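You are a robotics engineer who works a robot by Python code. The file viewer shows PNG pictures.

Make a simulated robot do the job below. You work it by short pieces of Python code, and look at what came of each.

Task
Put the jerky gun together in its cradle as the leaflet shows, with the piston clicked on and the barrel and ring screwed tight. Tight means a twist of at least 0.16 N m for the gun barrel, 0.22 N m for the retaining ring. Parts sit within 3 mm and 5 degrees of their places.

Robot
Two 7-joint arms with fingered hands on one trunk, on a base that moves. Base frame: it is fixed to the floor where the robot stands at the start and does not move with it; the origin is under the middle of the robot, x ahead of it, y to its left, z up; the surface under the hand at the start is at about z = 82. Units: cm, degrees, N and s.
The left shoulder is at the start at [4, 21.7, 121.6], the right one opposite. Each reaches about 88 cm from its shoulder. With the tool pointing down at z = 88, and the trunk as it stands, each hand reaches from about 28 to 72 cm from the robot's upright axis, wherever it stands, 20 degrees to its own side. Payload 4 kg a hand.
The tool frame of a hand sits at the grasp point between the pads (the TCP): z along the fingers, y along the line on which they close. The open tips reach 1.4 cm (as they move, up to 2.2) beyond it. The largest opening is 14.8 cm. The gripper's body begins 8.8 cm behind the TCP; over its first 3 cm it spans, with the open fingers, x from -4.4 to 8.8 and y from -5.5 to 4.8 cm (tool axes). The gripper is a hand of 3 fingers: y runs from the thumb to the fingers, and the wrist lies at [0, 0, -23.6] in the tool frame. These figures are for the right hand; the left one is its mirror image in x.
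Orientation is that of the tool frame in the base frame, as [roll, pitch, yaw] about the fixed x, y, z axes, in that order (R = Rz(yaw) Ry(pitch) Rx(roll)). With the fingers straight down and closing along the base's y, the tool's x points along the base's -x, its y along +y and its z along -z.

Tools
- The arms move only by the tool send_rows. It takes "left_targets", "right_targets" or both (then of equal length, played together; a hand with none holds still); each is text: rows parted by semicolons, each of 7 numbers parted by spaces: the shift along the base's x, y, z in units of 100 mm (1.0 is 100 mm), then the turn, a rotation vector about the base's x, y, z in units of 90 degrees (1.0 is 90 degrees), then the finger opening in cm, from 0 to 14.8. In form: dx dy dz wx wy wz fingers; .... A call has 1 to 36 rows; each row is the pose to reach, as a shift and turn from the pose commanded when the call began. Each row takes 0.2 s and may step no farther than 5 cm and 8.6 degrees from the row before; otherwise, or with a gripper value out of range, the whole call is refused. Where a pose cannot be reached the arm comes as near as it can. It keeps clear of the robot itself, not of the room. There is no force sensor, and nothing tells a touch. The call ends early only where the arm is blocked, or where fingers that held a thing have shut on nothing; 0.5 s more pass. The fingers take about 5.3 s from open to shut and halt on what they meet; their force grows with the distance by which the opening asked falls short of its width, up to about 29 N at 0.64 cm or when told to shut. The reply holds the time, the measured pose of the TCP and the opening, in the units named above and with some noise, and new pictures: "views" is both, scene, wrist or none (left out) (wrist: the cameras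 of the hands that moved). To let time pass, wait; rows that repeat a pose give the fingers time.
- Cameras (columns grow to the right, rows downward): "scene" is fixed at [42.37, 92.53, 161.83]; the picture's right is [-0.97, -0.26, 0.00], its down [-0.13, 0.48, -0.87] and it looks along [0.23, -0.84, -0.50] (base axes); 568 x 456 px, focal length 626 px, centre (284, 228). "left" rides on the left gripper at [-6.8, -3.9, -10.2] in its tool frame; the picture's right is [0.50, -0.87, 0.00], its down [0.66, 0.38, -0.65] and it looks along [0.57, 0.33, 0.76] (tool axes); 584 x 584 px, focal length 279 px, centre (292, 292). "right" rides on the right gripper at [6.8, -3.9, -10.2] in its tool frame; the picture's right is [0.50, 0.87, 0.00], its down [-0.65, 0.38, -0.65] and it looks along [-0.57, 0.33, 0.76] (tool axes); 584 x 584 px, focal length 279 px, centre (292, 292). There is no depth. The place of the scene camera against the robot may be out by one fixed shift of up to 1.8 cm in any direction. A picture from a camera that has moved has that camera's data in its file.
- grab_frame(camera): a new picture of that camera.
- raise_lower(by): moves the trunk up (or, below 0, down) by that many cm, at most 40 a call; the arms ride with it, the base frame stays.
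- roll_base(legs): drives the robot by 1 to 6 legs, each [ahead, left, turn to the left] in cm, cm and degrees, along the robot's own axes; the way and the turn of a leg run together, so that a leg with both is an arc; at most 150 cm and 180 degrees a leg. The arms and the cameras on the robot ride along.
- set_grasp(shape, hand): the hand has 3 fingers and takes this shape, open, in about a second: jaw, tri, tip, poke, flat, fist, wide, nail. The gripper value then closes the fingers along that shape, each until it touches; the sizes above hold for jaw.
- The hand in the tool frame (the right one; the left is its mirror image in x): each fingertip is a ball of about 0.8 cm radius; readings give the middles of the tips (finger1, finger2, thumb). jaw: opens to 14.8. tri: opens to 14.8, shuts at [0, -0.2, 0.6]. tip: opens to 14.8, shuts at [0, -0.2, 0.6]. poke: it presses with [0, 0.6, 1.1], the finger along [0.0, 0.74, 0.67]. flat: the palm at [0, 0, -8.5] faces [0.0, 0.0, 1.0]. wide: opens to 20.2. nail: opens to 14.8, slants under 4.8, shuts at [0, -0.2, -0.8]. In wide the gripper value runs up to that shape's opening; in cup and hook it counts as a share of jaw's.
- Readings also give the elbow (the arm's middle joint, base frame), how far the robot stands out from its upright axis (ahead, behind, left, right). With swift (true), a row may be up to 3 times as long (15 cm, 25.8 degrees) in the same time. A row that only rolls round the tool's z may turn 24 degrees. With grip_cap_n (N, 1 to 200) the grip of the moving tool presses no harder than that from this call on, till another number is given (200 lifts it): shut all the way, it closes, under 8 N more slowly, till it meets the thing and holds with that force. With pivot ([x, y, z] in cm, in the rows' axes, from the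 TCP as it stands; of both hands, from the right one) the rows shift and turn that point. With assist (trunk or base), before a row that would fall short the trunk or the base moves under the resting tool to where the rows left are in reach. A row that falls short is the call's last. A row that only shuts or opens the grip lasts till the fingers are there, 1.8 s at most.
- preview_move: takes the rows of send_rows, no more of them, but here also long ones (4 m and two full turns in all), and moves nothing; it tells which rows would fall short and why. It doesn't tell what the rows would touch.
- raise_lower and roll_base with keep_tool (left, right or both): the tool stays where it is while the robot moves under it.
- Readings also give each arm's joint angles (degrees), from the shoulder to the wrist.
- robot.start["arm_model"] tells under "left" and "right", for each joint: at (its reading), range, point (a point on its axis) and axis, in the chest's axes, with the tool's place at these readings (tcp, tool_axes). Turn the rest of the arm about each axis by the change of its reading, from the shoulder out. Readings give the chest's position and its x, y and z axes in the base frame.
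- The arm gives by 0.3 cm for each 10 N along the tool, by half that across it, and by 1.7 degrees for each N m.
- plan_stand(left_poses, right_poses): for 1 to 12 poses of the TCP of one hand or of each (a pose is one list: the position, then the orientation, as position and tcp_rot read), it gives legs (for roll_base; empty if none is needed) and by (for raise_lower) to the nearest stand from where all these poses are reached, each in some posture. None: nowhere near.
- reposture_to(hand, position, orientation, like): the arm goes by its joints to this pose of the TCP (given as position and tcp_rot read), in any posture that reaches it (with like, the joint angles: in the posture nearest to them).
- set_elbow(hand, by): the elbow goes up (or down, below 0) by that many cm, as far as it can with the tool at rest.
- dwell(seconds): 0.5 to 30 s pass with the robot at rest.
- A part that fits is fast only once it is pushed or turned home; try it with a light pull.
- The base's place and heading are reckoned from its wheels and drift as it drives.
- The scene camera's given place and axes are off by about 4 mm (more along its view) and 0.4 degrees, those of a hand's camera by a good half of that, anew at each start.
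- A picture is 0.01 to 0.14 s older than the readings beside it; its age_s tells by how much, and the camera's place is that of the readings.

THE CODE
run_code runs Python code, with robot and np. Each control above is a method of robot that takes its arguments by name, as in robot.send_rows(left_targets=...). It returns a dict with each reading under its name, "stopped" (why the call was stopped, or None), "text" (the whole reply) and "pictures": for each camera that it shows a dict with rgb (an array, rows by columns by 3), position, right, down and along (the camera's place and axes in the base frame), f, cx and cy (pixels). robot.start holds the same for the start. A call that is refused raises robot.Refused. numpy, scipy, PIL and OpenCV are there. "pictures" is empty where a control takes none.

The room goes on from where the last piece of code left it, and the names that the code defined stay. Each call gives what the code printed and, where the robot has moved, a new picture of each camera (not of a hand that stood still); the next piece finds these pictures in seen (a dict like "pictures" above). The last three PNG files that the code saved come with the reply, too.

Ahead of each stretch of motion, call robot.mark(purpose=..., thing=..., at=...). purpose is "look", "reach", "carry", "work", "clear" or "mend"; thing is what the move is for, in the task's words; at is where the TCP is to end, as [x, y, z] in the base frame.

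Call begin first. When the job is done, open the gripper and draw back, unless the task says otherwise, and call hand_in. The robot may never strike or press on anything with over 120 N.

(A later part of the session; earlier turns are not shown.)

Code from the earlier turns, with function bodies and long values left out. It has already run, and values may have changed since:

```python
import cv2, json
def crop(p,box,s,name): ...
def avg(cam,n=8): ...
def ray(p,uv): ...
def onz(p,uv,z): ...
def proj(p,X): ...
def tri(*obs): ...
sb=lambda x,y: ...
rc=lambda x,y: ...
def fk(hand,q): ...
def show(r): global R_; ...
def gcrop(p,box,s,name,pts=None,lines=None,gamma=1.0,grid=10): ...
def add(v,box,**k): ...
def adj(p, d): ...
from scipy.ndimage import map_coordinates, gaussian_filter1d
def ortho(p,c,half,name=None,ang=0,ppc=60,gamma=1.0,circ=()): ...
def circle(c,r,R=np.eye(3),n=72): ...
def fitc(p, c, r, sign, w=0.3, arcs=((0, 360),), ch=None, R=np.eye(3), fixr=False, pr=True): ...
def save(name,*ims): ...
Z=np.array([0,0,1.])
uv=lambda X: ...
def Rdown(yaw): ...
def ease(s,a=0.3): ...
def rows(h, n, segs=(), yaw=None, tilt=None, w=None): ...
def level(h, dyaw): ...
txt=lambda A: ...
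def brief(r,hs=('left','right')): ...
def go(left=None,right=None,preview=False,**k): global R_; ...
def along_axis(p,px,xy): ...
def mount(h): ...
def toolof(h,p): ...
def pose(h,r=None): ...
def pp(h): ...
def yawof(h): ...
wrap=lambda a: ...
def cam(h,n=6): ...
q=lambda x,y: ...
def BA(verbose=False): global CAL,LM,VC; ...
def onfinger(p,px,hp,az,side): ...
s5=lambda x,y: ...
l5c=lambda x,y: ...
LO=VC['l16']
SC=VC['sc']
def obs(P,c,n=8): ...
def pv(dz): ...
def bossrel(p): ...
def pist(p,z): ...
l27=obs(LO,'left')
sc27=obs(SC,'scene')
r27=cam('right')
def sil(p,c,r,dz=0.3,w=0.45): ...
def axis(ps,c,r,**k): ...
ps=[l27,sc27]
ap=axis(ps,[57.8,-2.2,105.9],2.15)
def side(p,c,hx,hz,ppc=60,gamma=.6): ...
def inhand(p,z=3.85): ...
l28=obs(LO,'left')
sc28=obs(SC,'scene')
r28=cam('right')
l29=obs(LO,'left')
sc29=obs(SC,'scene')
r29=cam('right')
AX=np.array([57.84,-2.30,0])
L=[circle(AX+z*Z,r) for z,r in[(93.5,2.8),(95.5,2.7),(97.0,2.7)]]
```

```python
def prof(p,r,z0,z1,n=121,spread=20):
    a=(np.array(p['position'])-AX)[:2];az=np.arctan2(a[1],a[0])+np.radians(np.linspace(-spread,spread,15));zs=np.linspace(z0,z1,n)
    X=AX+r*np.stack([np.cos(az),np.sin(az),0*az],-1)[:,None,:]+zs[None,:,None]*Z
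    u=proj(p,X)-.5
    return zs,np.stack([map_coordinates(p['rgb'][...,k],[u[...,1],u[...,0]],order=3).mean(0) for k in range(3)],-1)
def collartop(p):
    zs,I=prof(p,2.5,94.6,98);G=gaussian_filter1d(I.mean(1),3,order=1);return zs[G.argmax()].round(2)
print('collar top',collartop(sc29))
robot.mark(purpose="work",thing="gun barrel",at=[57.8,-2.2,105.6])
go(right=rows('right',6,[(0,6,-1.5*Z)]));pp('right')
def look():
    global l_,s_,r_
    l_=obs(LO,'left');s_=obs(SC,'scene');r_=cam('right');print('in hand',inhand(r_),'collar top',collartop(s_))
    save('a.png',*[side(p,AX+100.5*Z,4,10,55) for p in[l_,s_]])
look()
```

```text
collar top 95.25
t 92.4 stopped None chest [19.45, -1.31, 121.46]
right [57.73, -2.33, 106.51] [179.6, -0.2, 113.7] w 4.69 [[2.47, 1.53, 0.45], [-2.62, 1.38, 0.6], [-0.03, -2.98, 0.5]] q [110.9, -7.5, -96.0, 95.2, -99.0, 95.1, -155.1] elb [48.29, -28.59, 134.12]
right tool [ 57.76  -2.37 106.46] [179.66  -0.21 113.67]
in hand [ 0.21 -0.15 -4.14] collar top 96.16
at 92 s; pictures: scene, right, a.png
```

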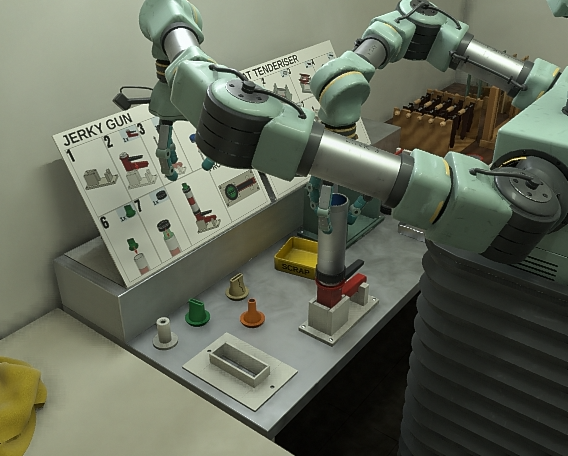

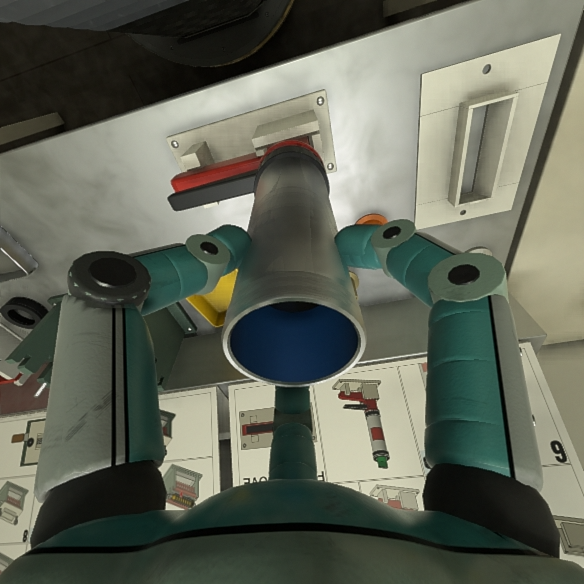

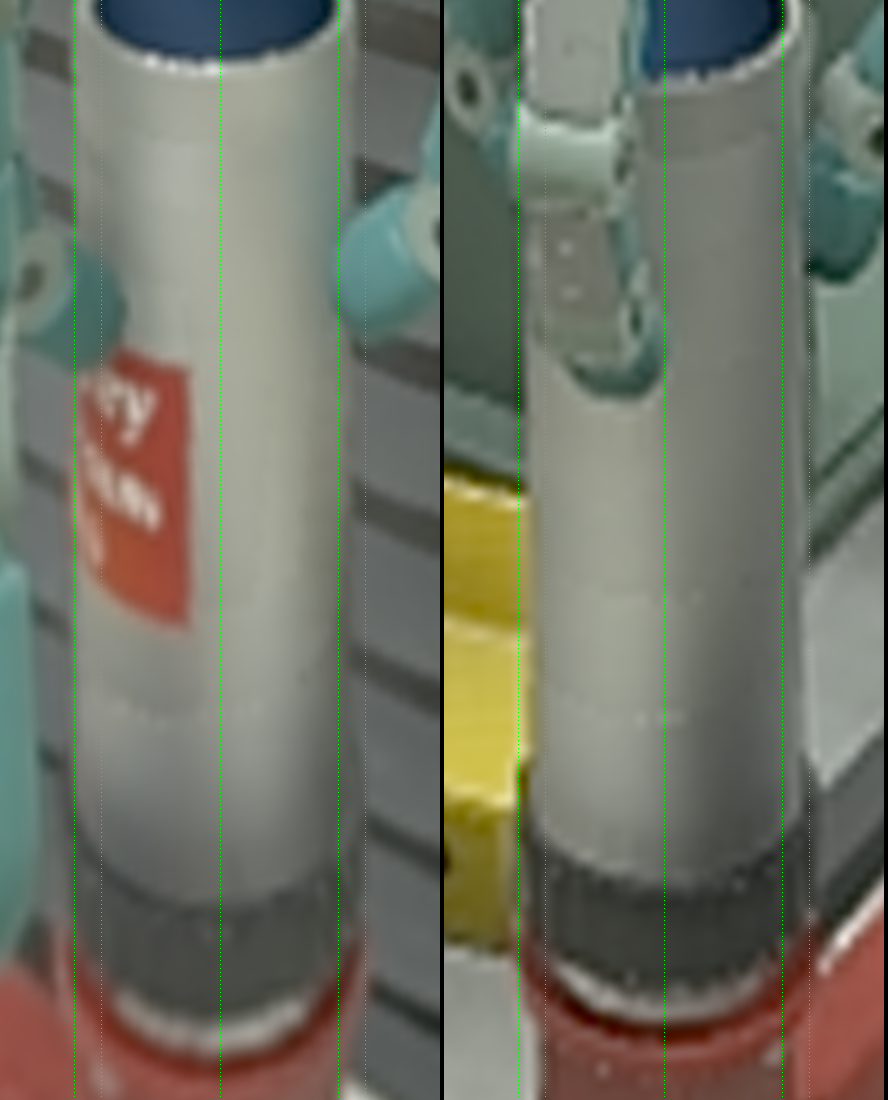

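```python
go(right=rows('right',21,[(0,21,-0.12*Z)],yaw=(0,21,-160,0.1)));pp('right');look()
```

```text
t 97.1 stopped None chest [19.44, -1.34, 121.43]
right [57.67, -2.24, 106.31] [180.0, -0.1, -45.8] w 4.74 [[2.67, 1.43, 0.51], [-2.51, 1.42, 0.47], [-0.03, -2.98, 0.5]] q [103.3, -7.5, -88.2, 94.9, -111.7, 108.0, 1.2] elb [49.27, -28.74, 129.84]
right tool [ 57.71  -2.38 106.25] [179.98  -0.09 -45.75]
in hand [ 0.09 -0.11 -3.94] collar top 96.1
at 97 s; pictures: scene, right, a.png
```

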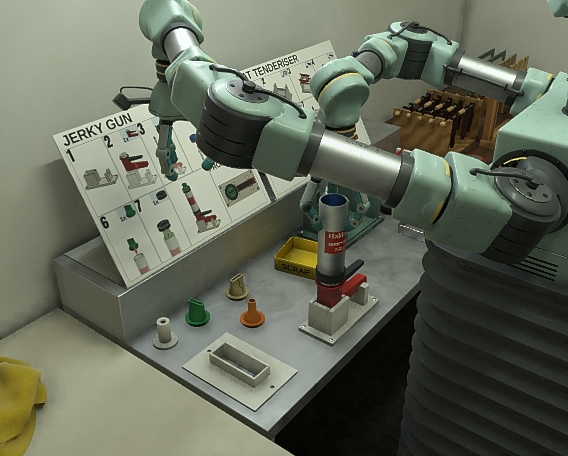

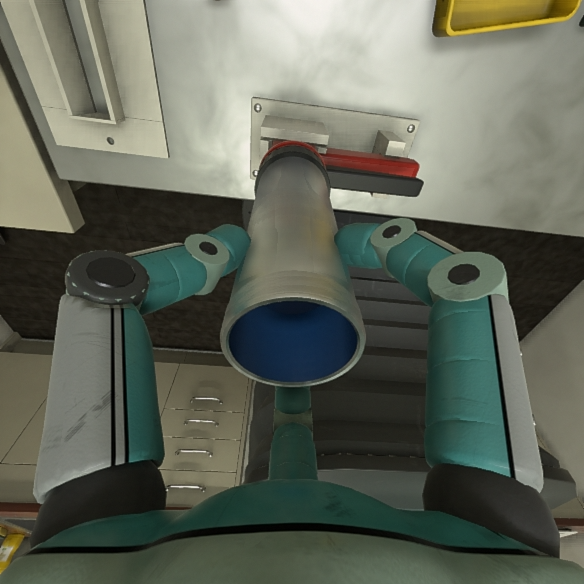

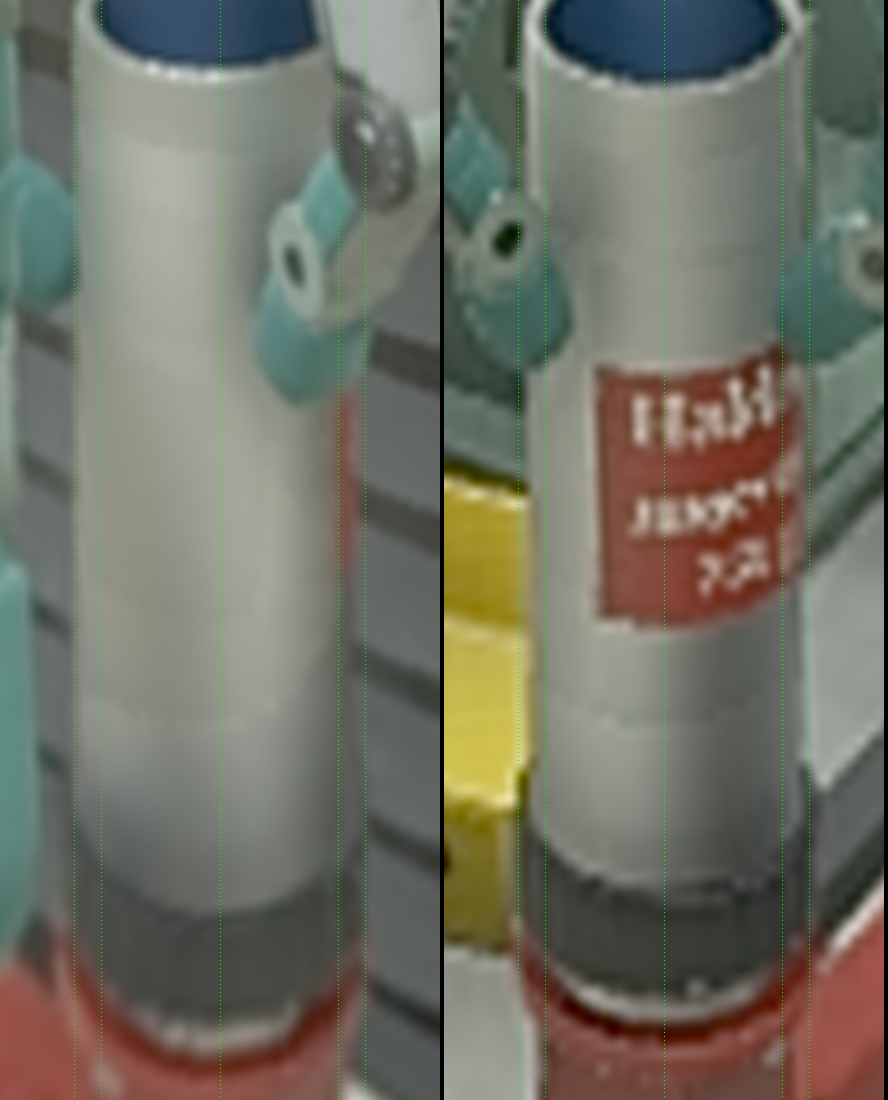

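```python
def rim(p):
    zs,I=prof(p,2.25,108.3,111.2,n=291,spread=25);G=gaussian_filter1d(I[:,0],6,order=1);return zs[G.argmin()].round(2)
def label(ps,z=102.6):
    out=[]
    for p in ps:
        a=(np.array(p['position'])-AX)[:2];a0=np.degrees(np.arctan2(a[1],a[0]));az=a0+np.arange(-62,62.1,.5);zs=z+np.linspace(-1.5,1.5,21)
        X=AX+2.48*np.stack([np.cos(np.radians(az)),np.sin(np.radians(az)),0*az],-1)[:,None,:]+zs[None,:,None]*Z
        u=proj(p,X)-.5;I=np.stack([map_coordinates(p['rgb'][...,k],[u[...,1],u[...,0]],order=1) for k in range(3)],-1)
        red=np.percentile((I[...,0]-I[...,1])/(I[...,0]+I[...,1]),75,axis=1)>0.17
        out.append([('on' if red[i+1] else 'off',round(az[i],1)) for i in np.nonzero(np.diff(red.astype(int)))[0]])
    return out
def look():
    global l_,s_,r_
    l_=obs(LO,'left');s_=obs(SC,'scene');r_=cam('right');print('in hand',inhand(r_),'collar top',collartop(s_),'rim',rim(s_),rim(l_),'label',label([l_,s_]))
    save('a.png',*[side(p,AX+100.5*Z,4,10,55) for p in[l_,s_]])
print(rim(s_),rim(l_),label([l_,s_]),label([l29],z=104))
go(right=rows('right',22,[(0,22,-0.12*Z)],yaw=(0,22,-165,0.1)));pp('right');look()
```

```text
110.17 110.38 [[('on', np.float64(67.7))], [('on', np.float64(72.1))]] [[('off', np.float64(5.2))]]
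t 101.9 stopped None chest [19.41, -1.36, 121.45]
right [57.85, -2.23, 106.13] [179.8, -0.2, 149.1] w 4.74 [[2.56, 1.31, 0.49], [-2.62, 1.34, 0.56], [-0.03, -2.98, 0.5]] q [88.6, -9.8, -72.6, 94.9, -141.8, 136.9, 151.0] elb [50.58, -27.94, 121.41]
right tool [ 57.71  -2.22 106.12] [179.66  -0.28 149.14]
in hand [ 0.18 -0.17 -4.13] collar top 95.93 rim 110.02 110.24 label [[('off', np.float64(37.7))], []]
at 102 s; pictures: scene, right, a.png
```

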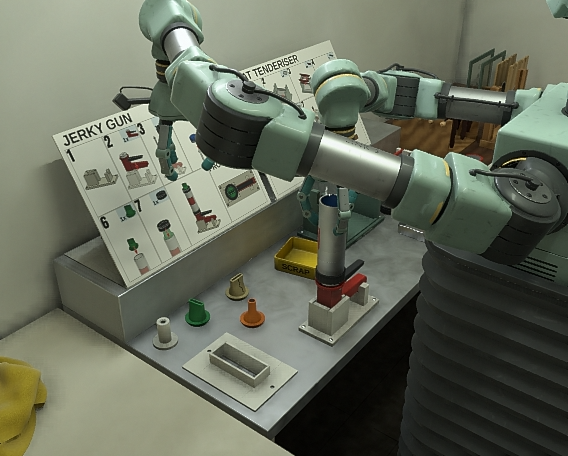

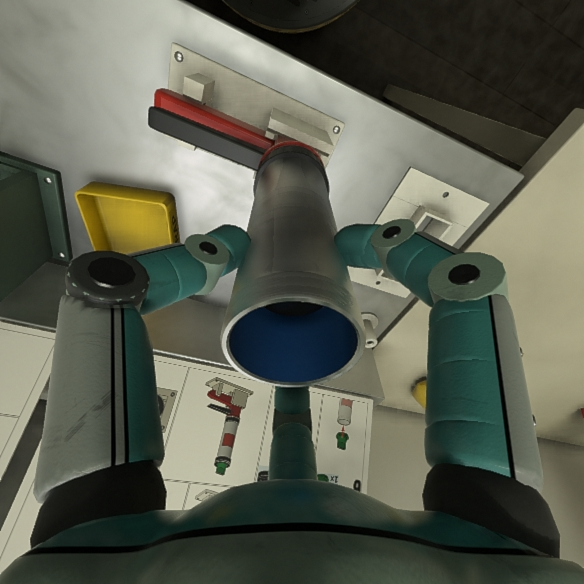

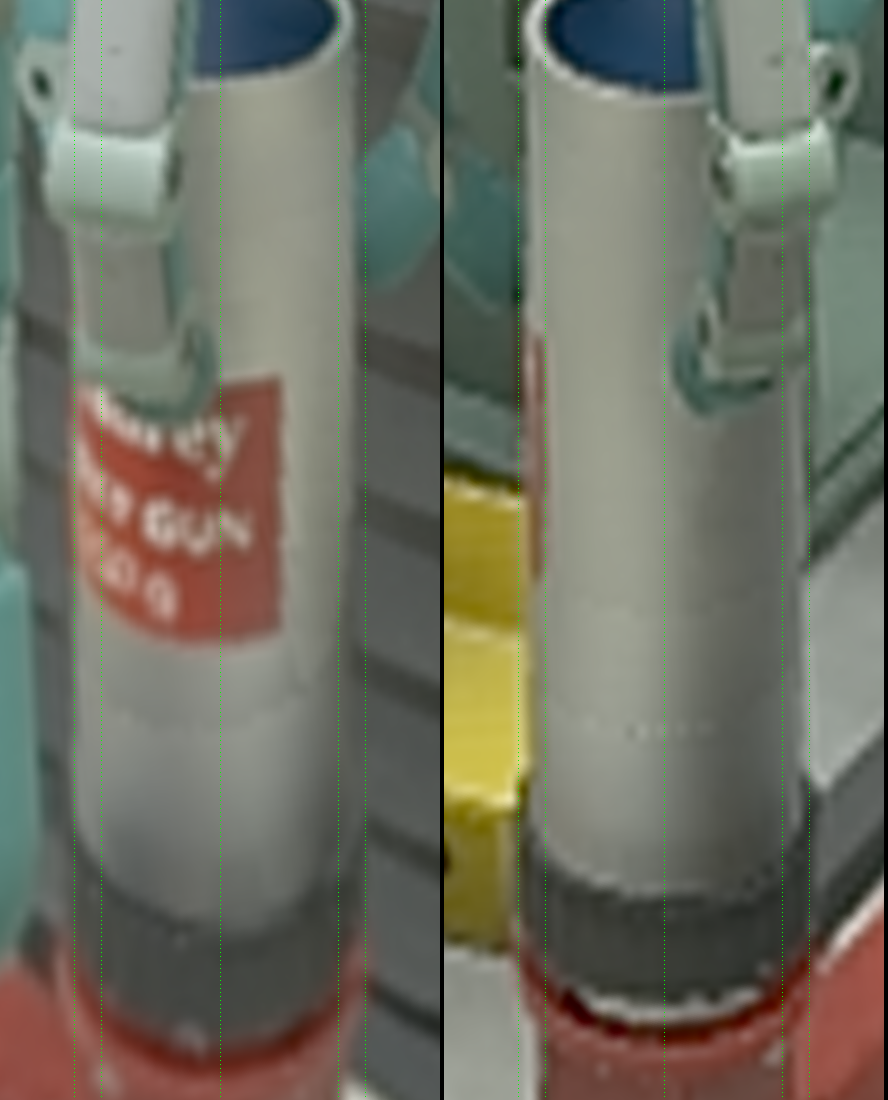

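```python
def unwind(deg,wopen,n=19):
    A=rows('right',n+1,yaw=(1,n+1,deg,0.2),w=(0,1,wopen));go(right=A);pp('right')
unwind(325,6.6)
r_=cam('right');e=inhand(r_);print('in hand',e,'label',label([obs(LO,'left',3)]),'rim',rim(obs(SC,'scene',3)))
```

```text
t 107.2 stopped None chest [19.42, -1.4, 121.5]
right [57.8, -2.22, 105.86] [179.9, -0.2, 113.7] w 6.63 [[3.55, 1.97, 0.52], [-3.54, 2.11, 0.52], [0.05, -4.15, 0.59]] q [111.0, -7.9, -97.0, 95.1, -98.3, 94.1, -154.8] elb [48.3, -28.48, 134.17]
right tool [ 57.76  -2.31 105.8 ] [179.91  -0.05 113.66]
in hand [ 0.2  -0.19 -4.43] label [[('off', np.float64(38.2))]] rim 110.02
at 107 s; pictures: scene, right
```

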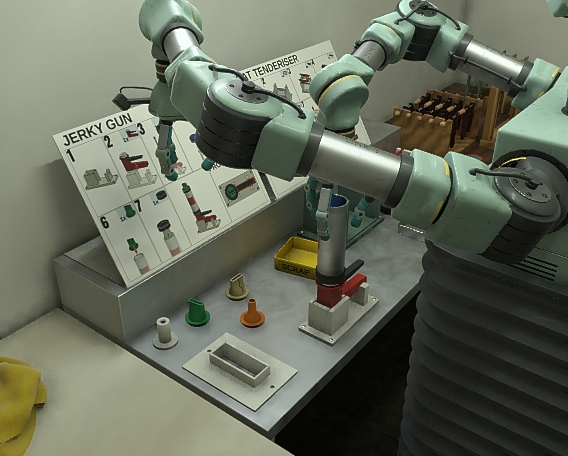

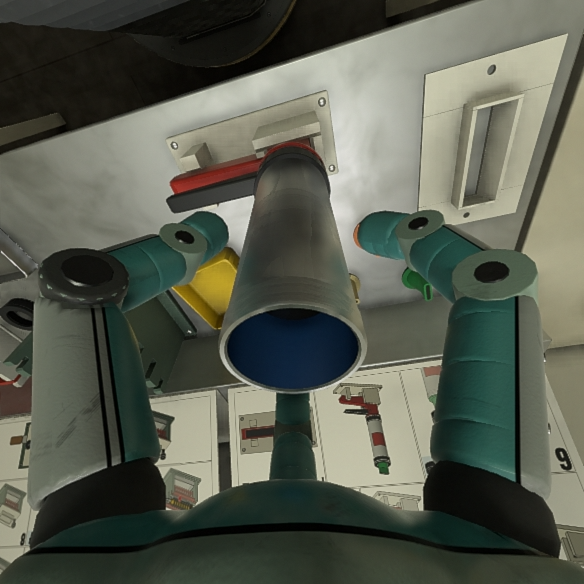

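```python
def labang():
    e=label([obs(LO,'left',3),obs(SC,'scene',3)]);v=[a+(135 if k=='on' else 0) for x in e for k,a in x]
    return (np.degrees(np.angle(np.mean(np.exp(1j*np.radians(v))))) if v else None)
def stroke(parts,first=True,cap=16):
    a0=labang()
    for i,dg in enumerate(parts):
        n=int(np.ceil(dg/8.4/0.9));k=1 if (first and i==0) else 0
        go(right=rows('right',n+k,[(k,n+k,-0.3*dg/360*Z)],yaw=(k,n+k,-dg,0.1),w=(0,1,3.8)),grip_cap_n=cap);pp('right')
        a=labang();print('label',a,'rim',rim(obs(SC,'scene',3)))
        if a is None or a0 is None: a0=None if a0 is None else a0-dg;continue
        lag=wrap(a-(a0-dg));a0=a;print('lag',lag)
        if lag>10 or R_['stopped']: return True
    return False
print(stroke([160,165]));look()
```

```text
t 112.9 stopped None chest [19.46, -1.35, 121.52]
right [57.87, -2.34, 105.57] [179.8, 0.1, -46.1] w 4.56 [[2.62, 1.51, 0.45], [-2.49, 1.43, 0.49], [0.01, -2.93, 0.64]] q [102.7, -7.4, -88.6, 94.9, -112.0, 107.7, 1.5] elb [49.78, -29.15, 129.52]
right tool [ 57.87  -2.44 105.68] [179.85   0.09 -46.09]
label -120.39999999999999 rim 110.02
lag 1.4000000000000057
t 117.9 stopped None chest [19.46, -1.36, 121.5]
right [57.74, -2.27, 105.46] [179.7, -0.4, 148.9] w 4.55 [[2.67, 1.35, 0.48], [-2.59, 1.46, 0.46], [0.01, -2.93, 0.64]] q [88.1, -9.5, -73.2, 95.3, -141.5, 136.0, 151.9] elb [50.27, -28.45, 121.24]
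right tool [ 57.68  -2.34 105.55] [179.87  -0.47 148.86]
label 76.6 rim 109.83
lag 2.0
False
in hand [ 0.15 -0.18 -4.4 ] collar top 95.65 rim 109.83 110.1 label [[], [('off', np.float64(76.6))]]
at 118 s; pictures: scene, right, a.png
```

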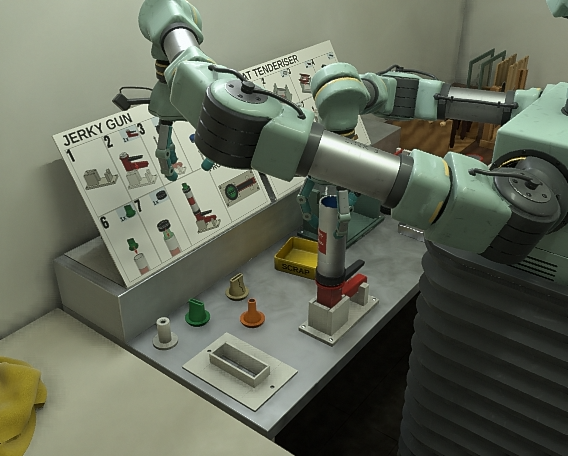

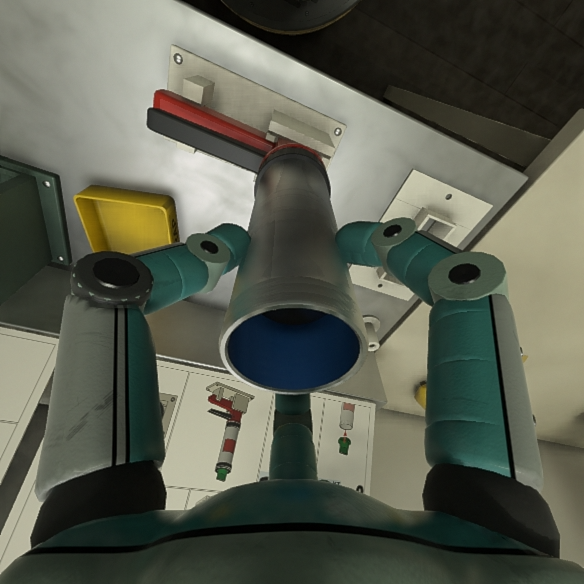

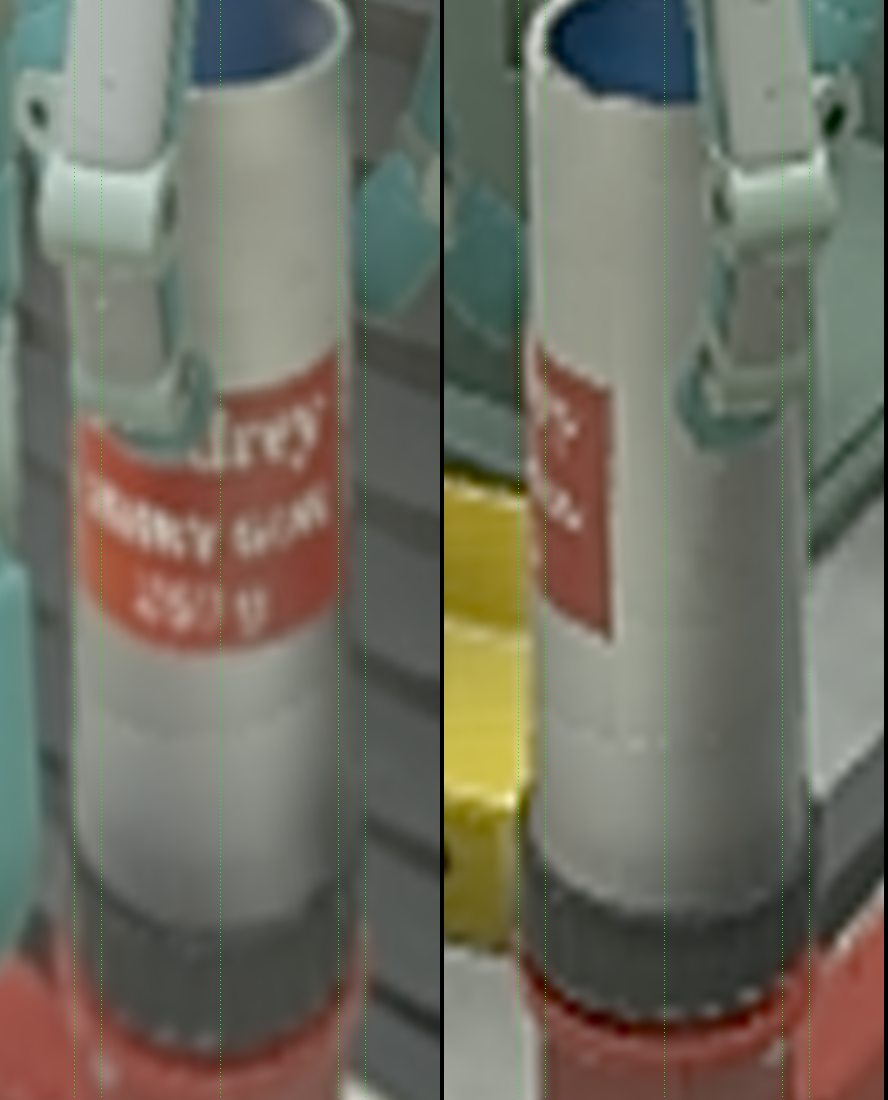

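```python
unwind(325,6.5)
print(stroke([110,110,105]));look()
```

```text
t 123.3 stopped None chest [19.42, -1.4, 121.5]
right [57.72, -2.26, 105.45] [179.8, 0.1, 114.0] w 6.45 [[3.51, 2.03, 0.6], [-3.38, 2.05, 0.53], [0.01, -4.01, 0.6]] q [110.7, -7.8, -97.2, 95.5, -98.8, 93.9, -154.6] elb [48.19, -28.42, 133.86]
right tool [ 57.72  -2.42 105.5 ] [179.86   0.03 114.  ]
t 127.4 stopped None chest [19.59, -1.26, 121.56]
right [57.85, -2.24, 105.4] [-179.9, 0.2, 3.9] w 4.75 [[2.55, 1.44, 0.43], [-2.7, 1.54, 0.53], [0.0, -2.91, 0.53]] q [105.6, -7.5, -92.2, 95.2, -106.6, 101.9, -46.5] elb [48.83, -28.68, 131.06]
right tool [ 57.71  -2.31 105.5 ] [179.95   0.26   3.93]
label -40.3 rim 109.81
lag -6.399999999999977
t 130.9 stopped None chest [19.58, -1.39, 121.52]
right [57.73, -2.3, 105.34] [179.6, -0.2, -106.0] w 4.71 [[2.65, 1.62, 0.42], [-2.7, 1.54, 0.53], [0.0, -2.91, 0.53]] q [98.3, -7.9, -84.5, 95.0, -119.2, 114.6, 59.0] elb [49.95, -28.75, 126.91]
right tool [ 57.65  -2.33 105.28] [ 179.58   -0.05 -105.87]
label -138.90000000000003 rim 109.48
lag 11.399999999999977
True
in hand [ 0.02  0.09 -4.25] collar top 95.45 rim 109.48 109.9 label [[], [('on', np.float64(86.1))]]
at 131 s; pictures: scene, right, a.png
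```

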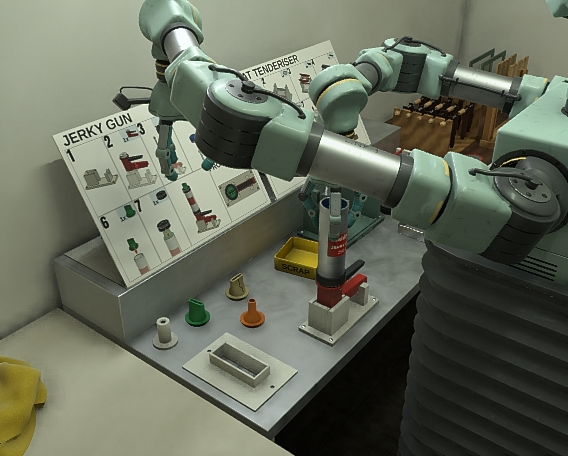

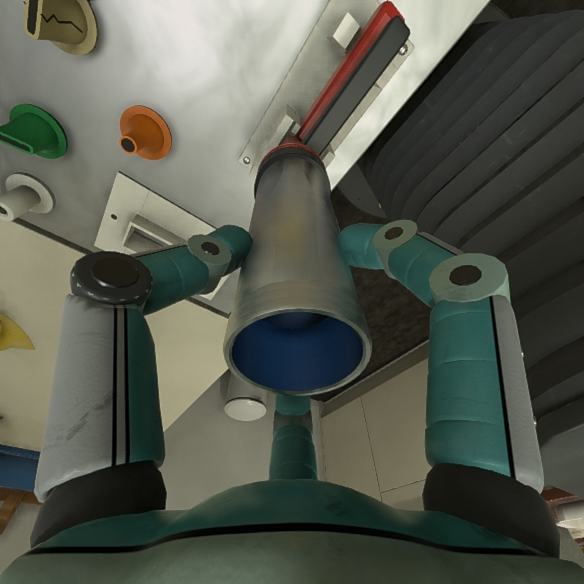

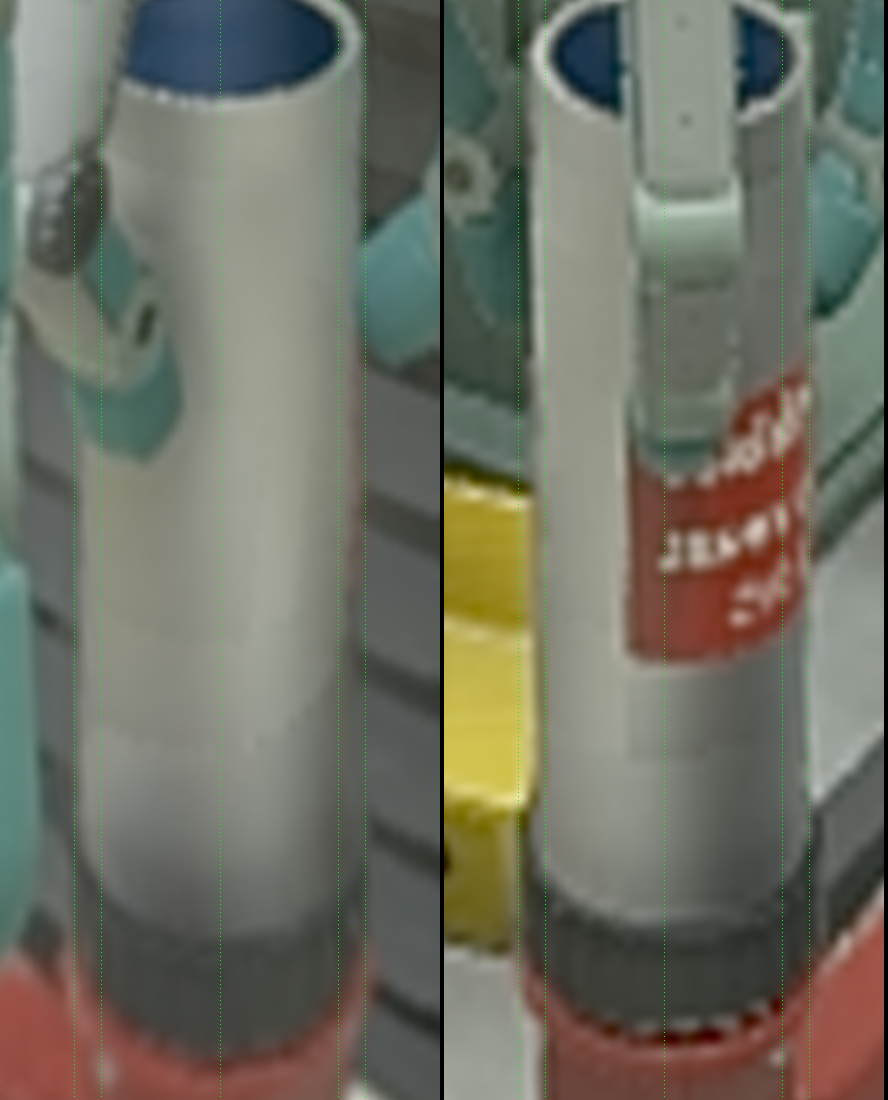

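```python
print(stroke([30],first=False));look()
```

```text
t 132.5 stopped None chest [19.38, -1.36, 121.32]
right [57.74, -2.33, 105.32] [179.8, -0.1, -136.2] w 4.66 [[2.71, 1.57, 0.61], [-2.6, 1.57, 0.52], [0.0, -2.91, 0.53]] q [95.8, -8.1, -81.7, 95.2, -124.2, 119.4, 87.1] elb [50.13, -29.4, 125.36]
right tool [ 57.67  -2.34 105.38] [ 179.79   -0.02 -136.17]
label -169.35000000000002 rim 109.49
lag -0.44999999999998863
False
in hand [ 0.05  0.14 -4.24] collar top 95.42 rim 109.49 109.9 label [[('on', np.float64(54.2))], [('on', np.float64(57.1))]]
at 133 s; pictures: scene, right, a.png
```

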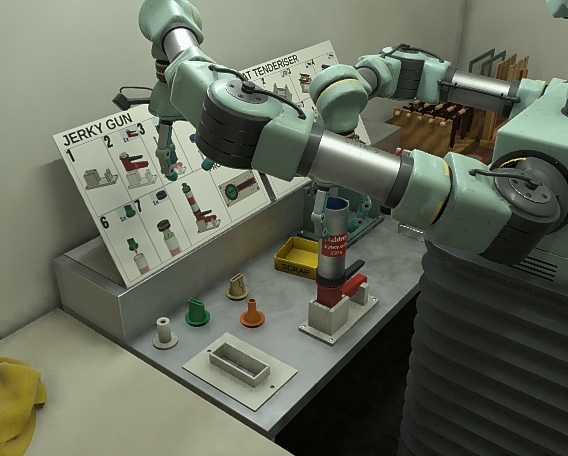

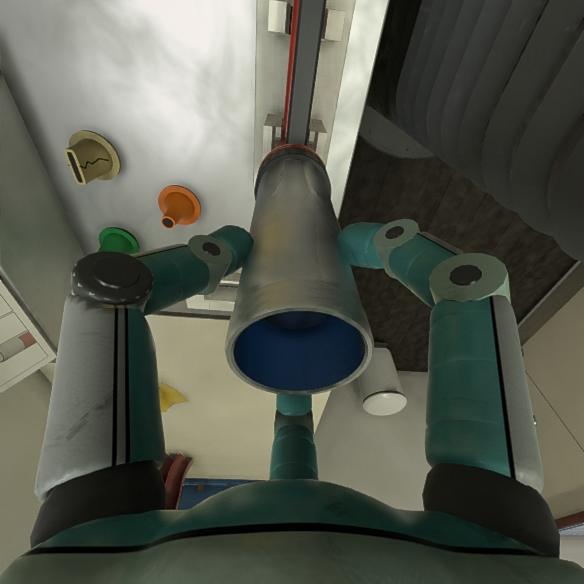

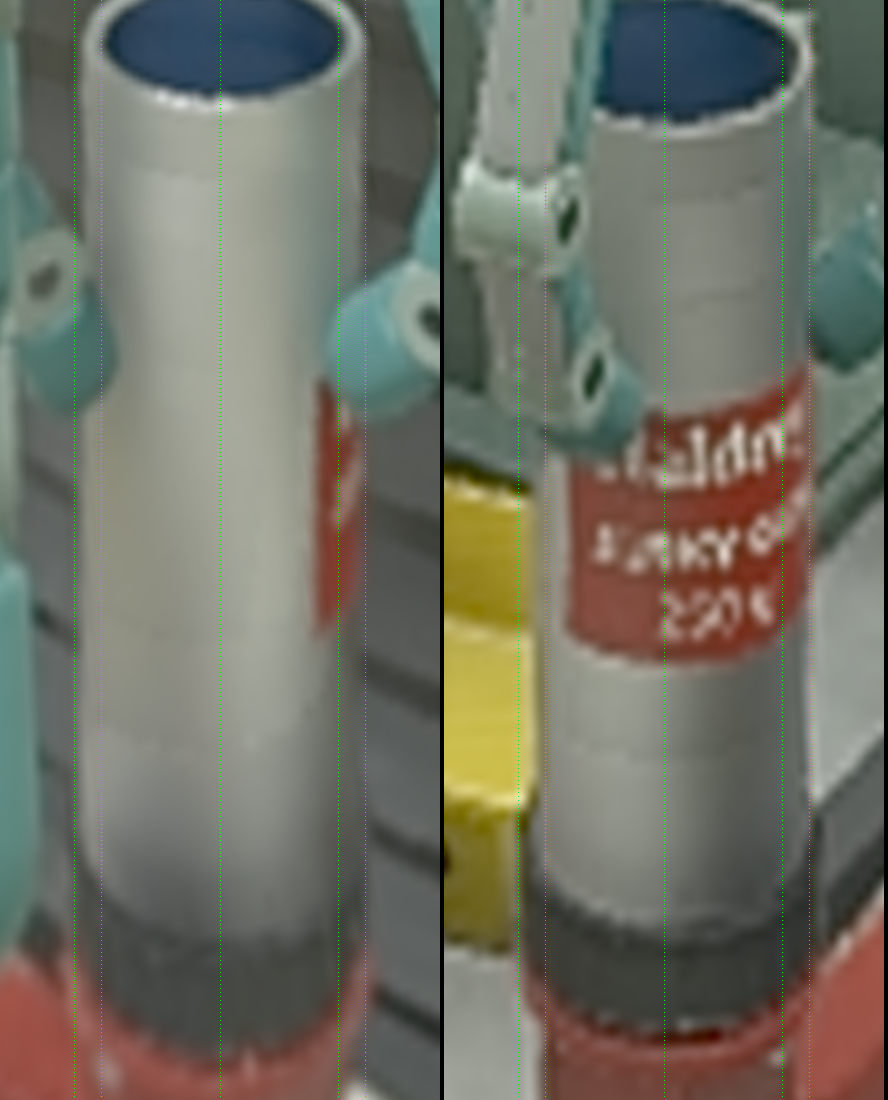

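```python
print(stroke([80],first=False));look()
```

```text
t 135.7 stopped None chest [19.56, -1.29, 121.63]
right [57.84, -2.19, 105.31] [179.7, -0.2, 143.9] w 4.63 [[2.71, 1.59, 0.59], [-2.6, 1.57, 0.52], [0.0, -2.91, 0.53]] q [87.6, -9.4, -73.8, 95.9, -141.4, 135.1, 158.0] elb [50.17, -28.53, 121.14]
right tool [ 57.66  -2.59 105.39] [179.72  -0.24 143.73]
label 107.65 rim 109.42
lag -3.0
False
in hand [ 0.27 -0.03 -4.48] collar top 95.31 rim 109.42 109.75 label [[('on', np.float64(-29.3))], [('off', np.float64(109.6))]]
at 136 s; pictures: scene, right, a.png
```

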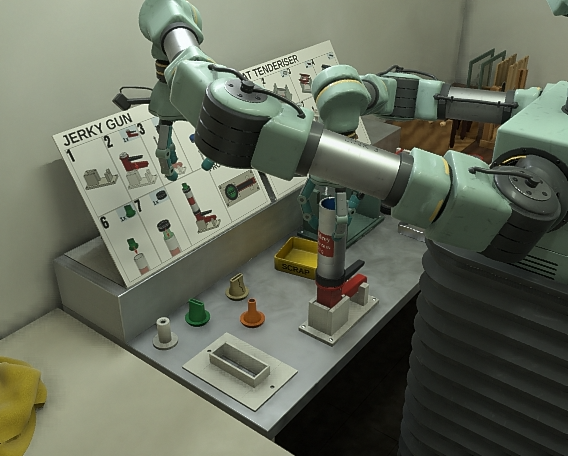

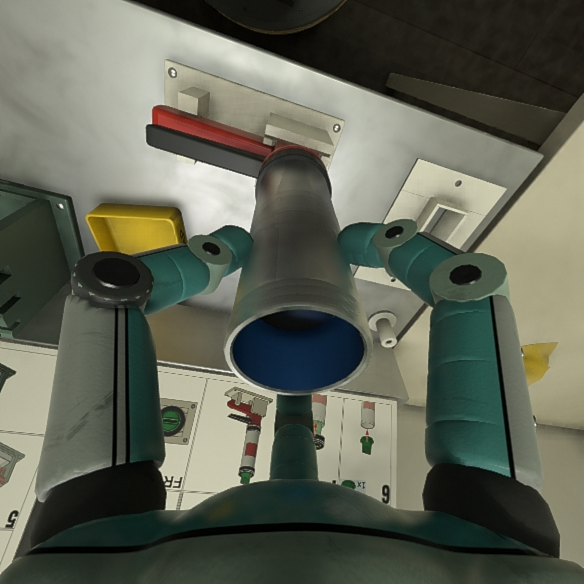

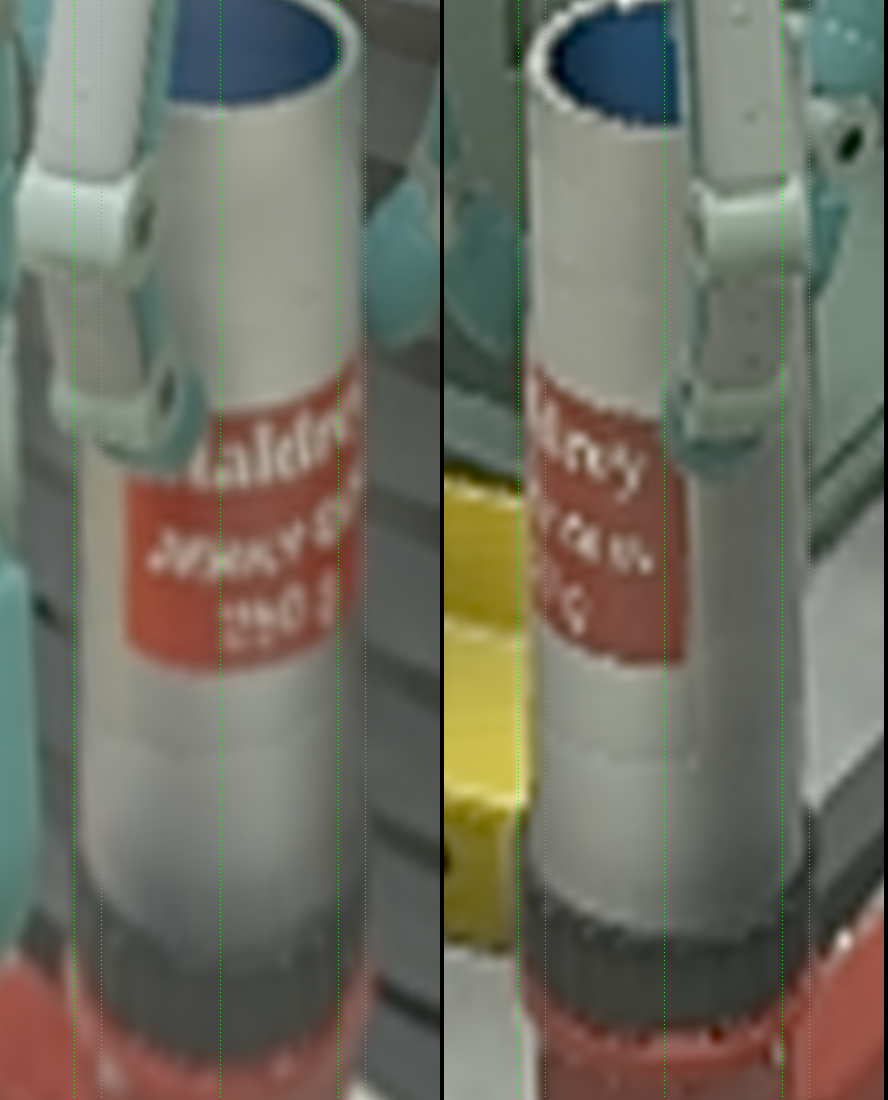

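```python
unwind(210,6.5,13)
print(stroke([80,50,40,40]));look()
```

```text
t 139.9 stopped None chest [19.44, -1.27, 121.33]
right [57.93, -2.2, 105.47] [179.5, 0.1, -6.1] w 6.56 [[3.57, 2.0, 0.62], [-3.46, 1.99, 0.43], [0.01, -3.97, 0.64]] q [105.8, -7.9, -92.2, 94.9, -106.9, 102.4, -36.6] elb [49.28, -28.78, 131.23]
right tool [ 57.81  -2.37 105.5 ] [179.48  -0.    -6.  ]
t 143.2 stopped None chest [19.46, -1.28, 121.38]
right [57.71, -2.28, 105.33] [179.6, -0.1, -85.9] w 4.73 [[2.47, 1.48, 0.51], [-2.62, 1.5, 0.45], [0.05, -2.93, 0.53]] q [100.3, -7.7, -86.9, 95.0, -115.4, 110.7, 40.4] elb [49.91, -28.85, 128.1]
right tool [ 57.8   -2.34 105.25] [179.59  -0.1  -85.85]
label 26.7 rim 109.41
lag 0.30000000000001137
t 145.3 stopped None chest [19.41, -1.31, 121.31]
right [57.75, -2.3, 105.29] [179.8, 0.1, -135.2] w 4.72 [[2.57, 0.87, 0.49], [-2.49, 1.95, 0.55], [-0.05, -2.88, 0.42]] q [95.9, -7.9, -82.2, 95.1, -123.7, 118.6, 86.4] elb [49.89, -29.39, 125.72]
right tool [ 57.75  -2.32 105.2 ] [ 179.71    0.01 -135.13]
label 6.2 rim 109.37
lag 29.5
True
in hand [ 0.4  -0.42 -4.51] collar top 95.22 rim 109.37 109.42 label [[('off', np.float64(6.2))], []]
at 145 s; pictures: scene, right, a.png
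```

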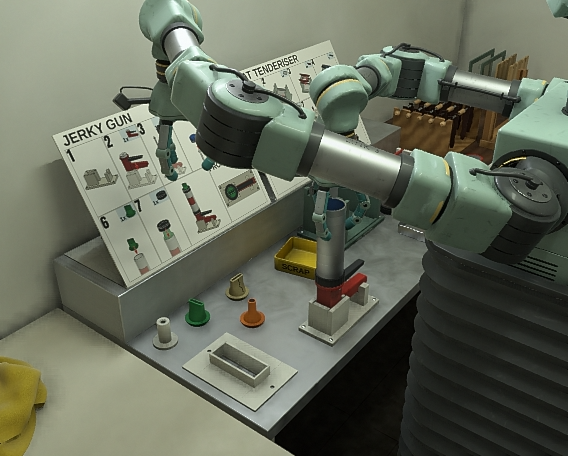

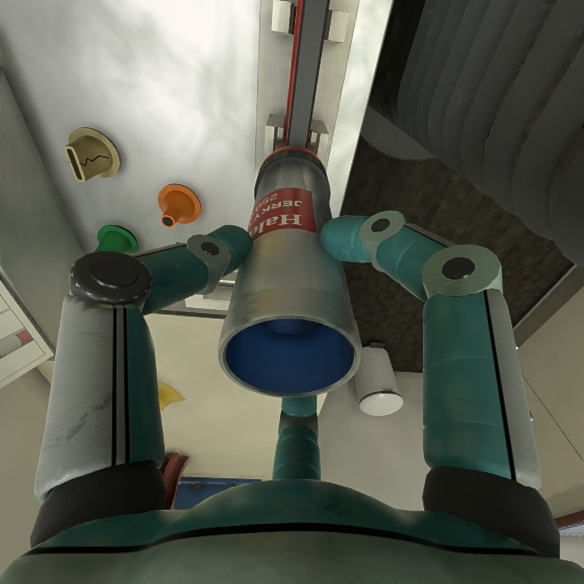

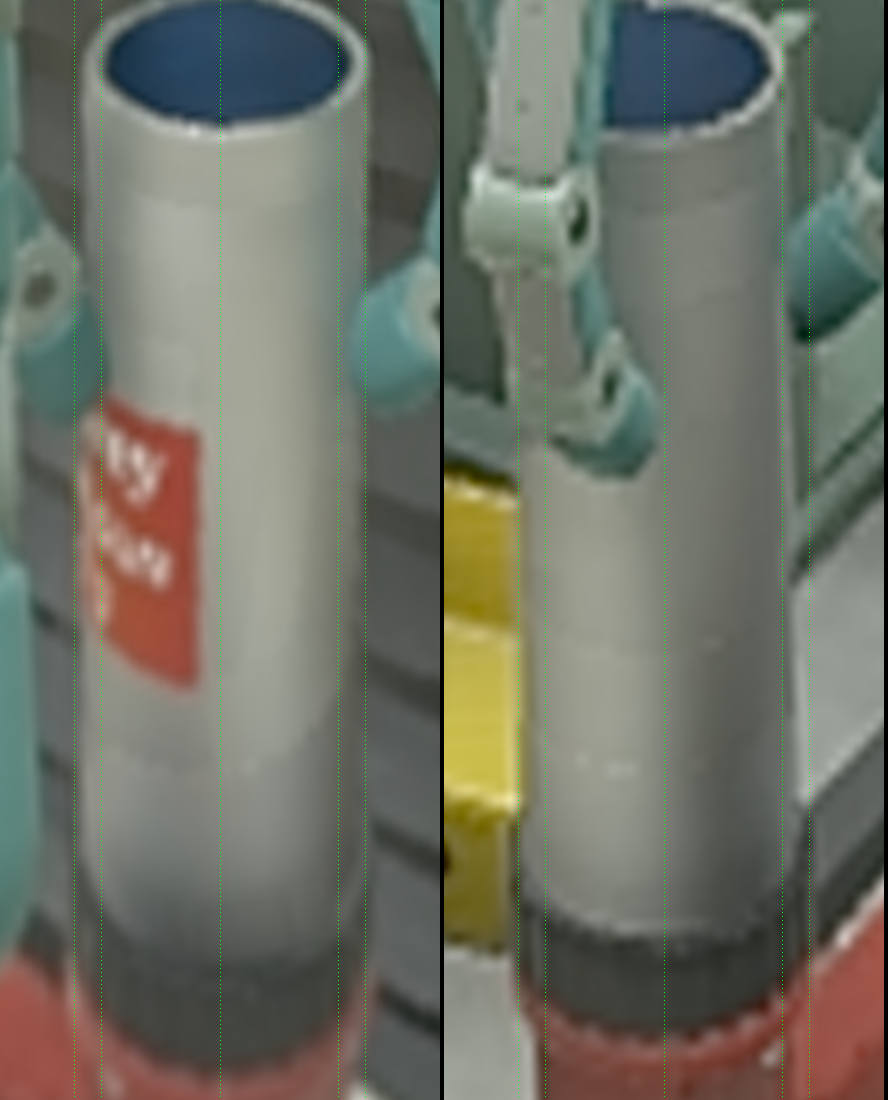

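```python
go(right=rows('right',5,yaw=(1,5,-15,0.25)),grip_cap_n=23);pp('right');look()
```

```text
t 147.0 stopped None chest [19.54, -1.2, 121.54]
right [57.8, -2.13, 105.21] [179.7, 0.0, -150.1] w 4.75 [[1.01, 2.2, 0.12], [-2.39, 1.58, 0.58], [-0.06, -3.46, 0.56]] q [94.8, -8.2, -80.8, 95.1, -126.0, 120.9, 100.2] elb [50.14, -28.89, 124.73]
right tool [ 57.77  -2.14 105.32] [ 179.7    -0.05 -150.13]
in hand [-0.02 -0.62 -4.34] collar top 95.31 rim 109.8 109.32 label [[('off', np.float64(-4.3))], []]
at 147 s; pictures: scene, right, a.png
```

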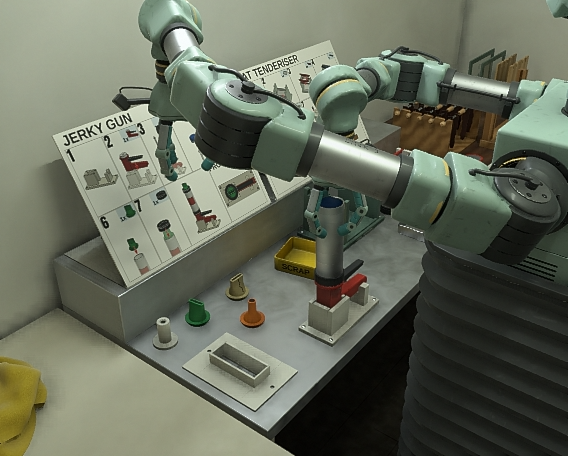

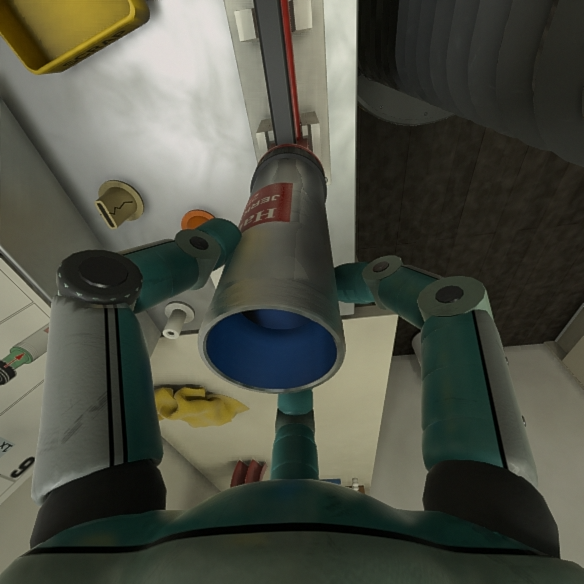

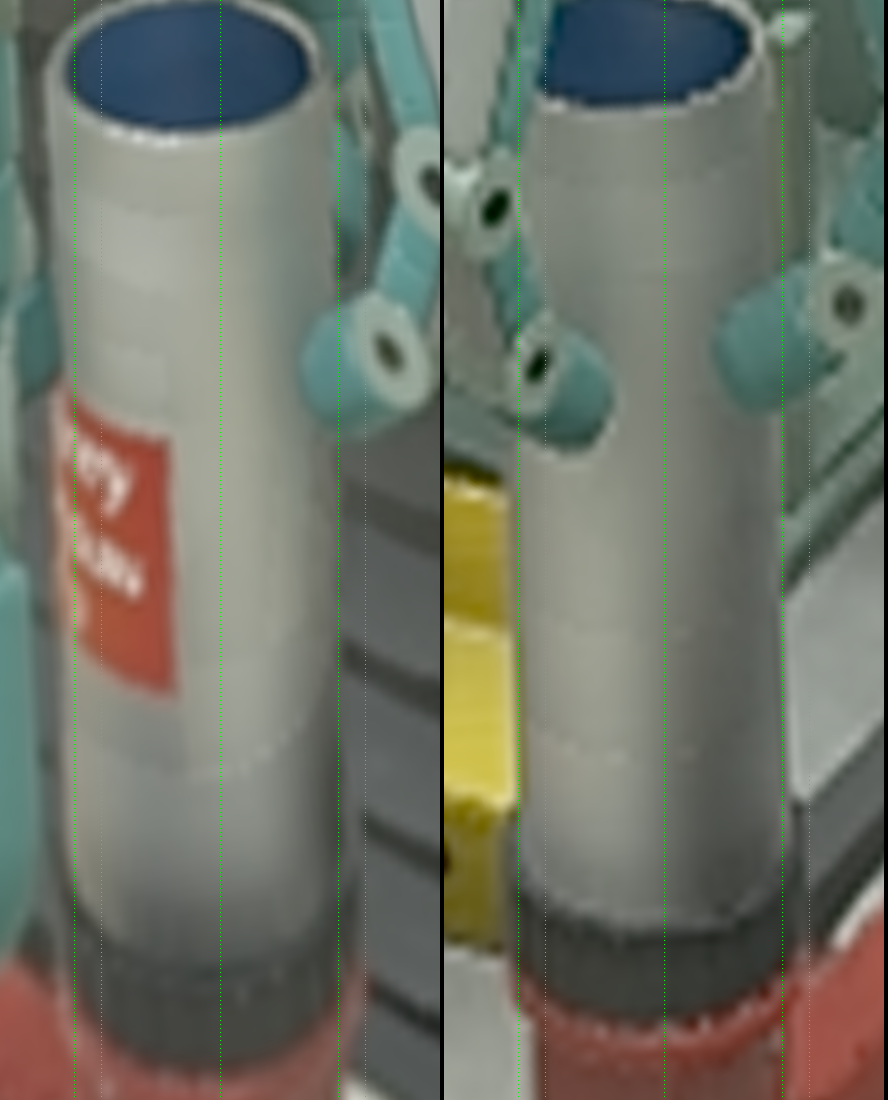

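```python
robot.mark(purpose="clear",thing="gun barrel",at=[57.8,-2.3,114])
go(right=rows('right',1,w=(0,1,7.4)));pp('right');look()
```

```text
t 148.3 stopped None chest [19.5, -1.3, 121.48]
right [57.76, -2.3, 105.13] [179.6, -0.1, -151.1] w 7.37 [[3.88, 2.29, 0.58], [-3.75, 2.2, 0.56], [0.02, -4.5, 0.6]] q [94.6, -8.1, -80.7, 95.1, -126.1, 121.1, 101.0] elb [50.45, -28.83, 124.98]
right tool [ 57.8   -2.38 105.27] [ 179.57   -0.13 -151.06]
in hand [ 0.05  0.09 -4.13] collar top 95.25 rim 109.39 109.68 label [[('off', np.float64(5.2))], []]
at 148 s; pictures: scene, right, a.png
```

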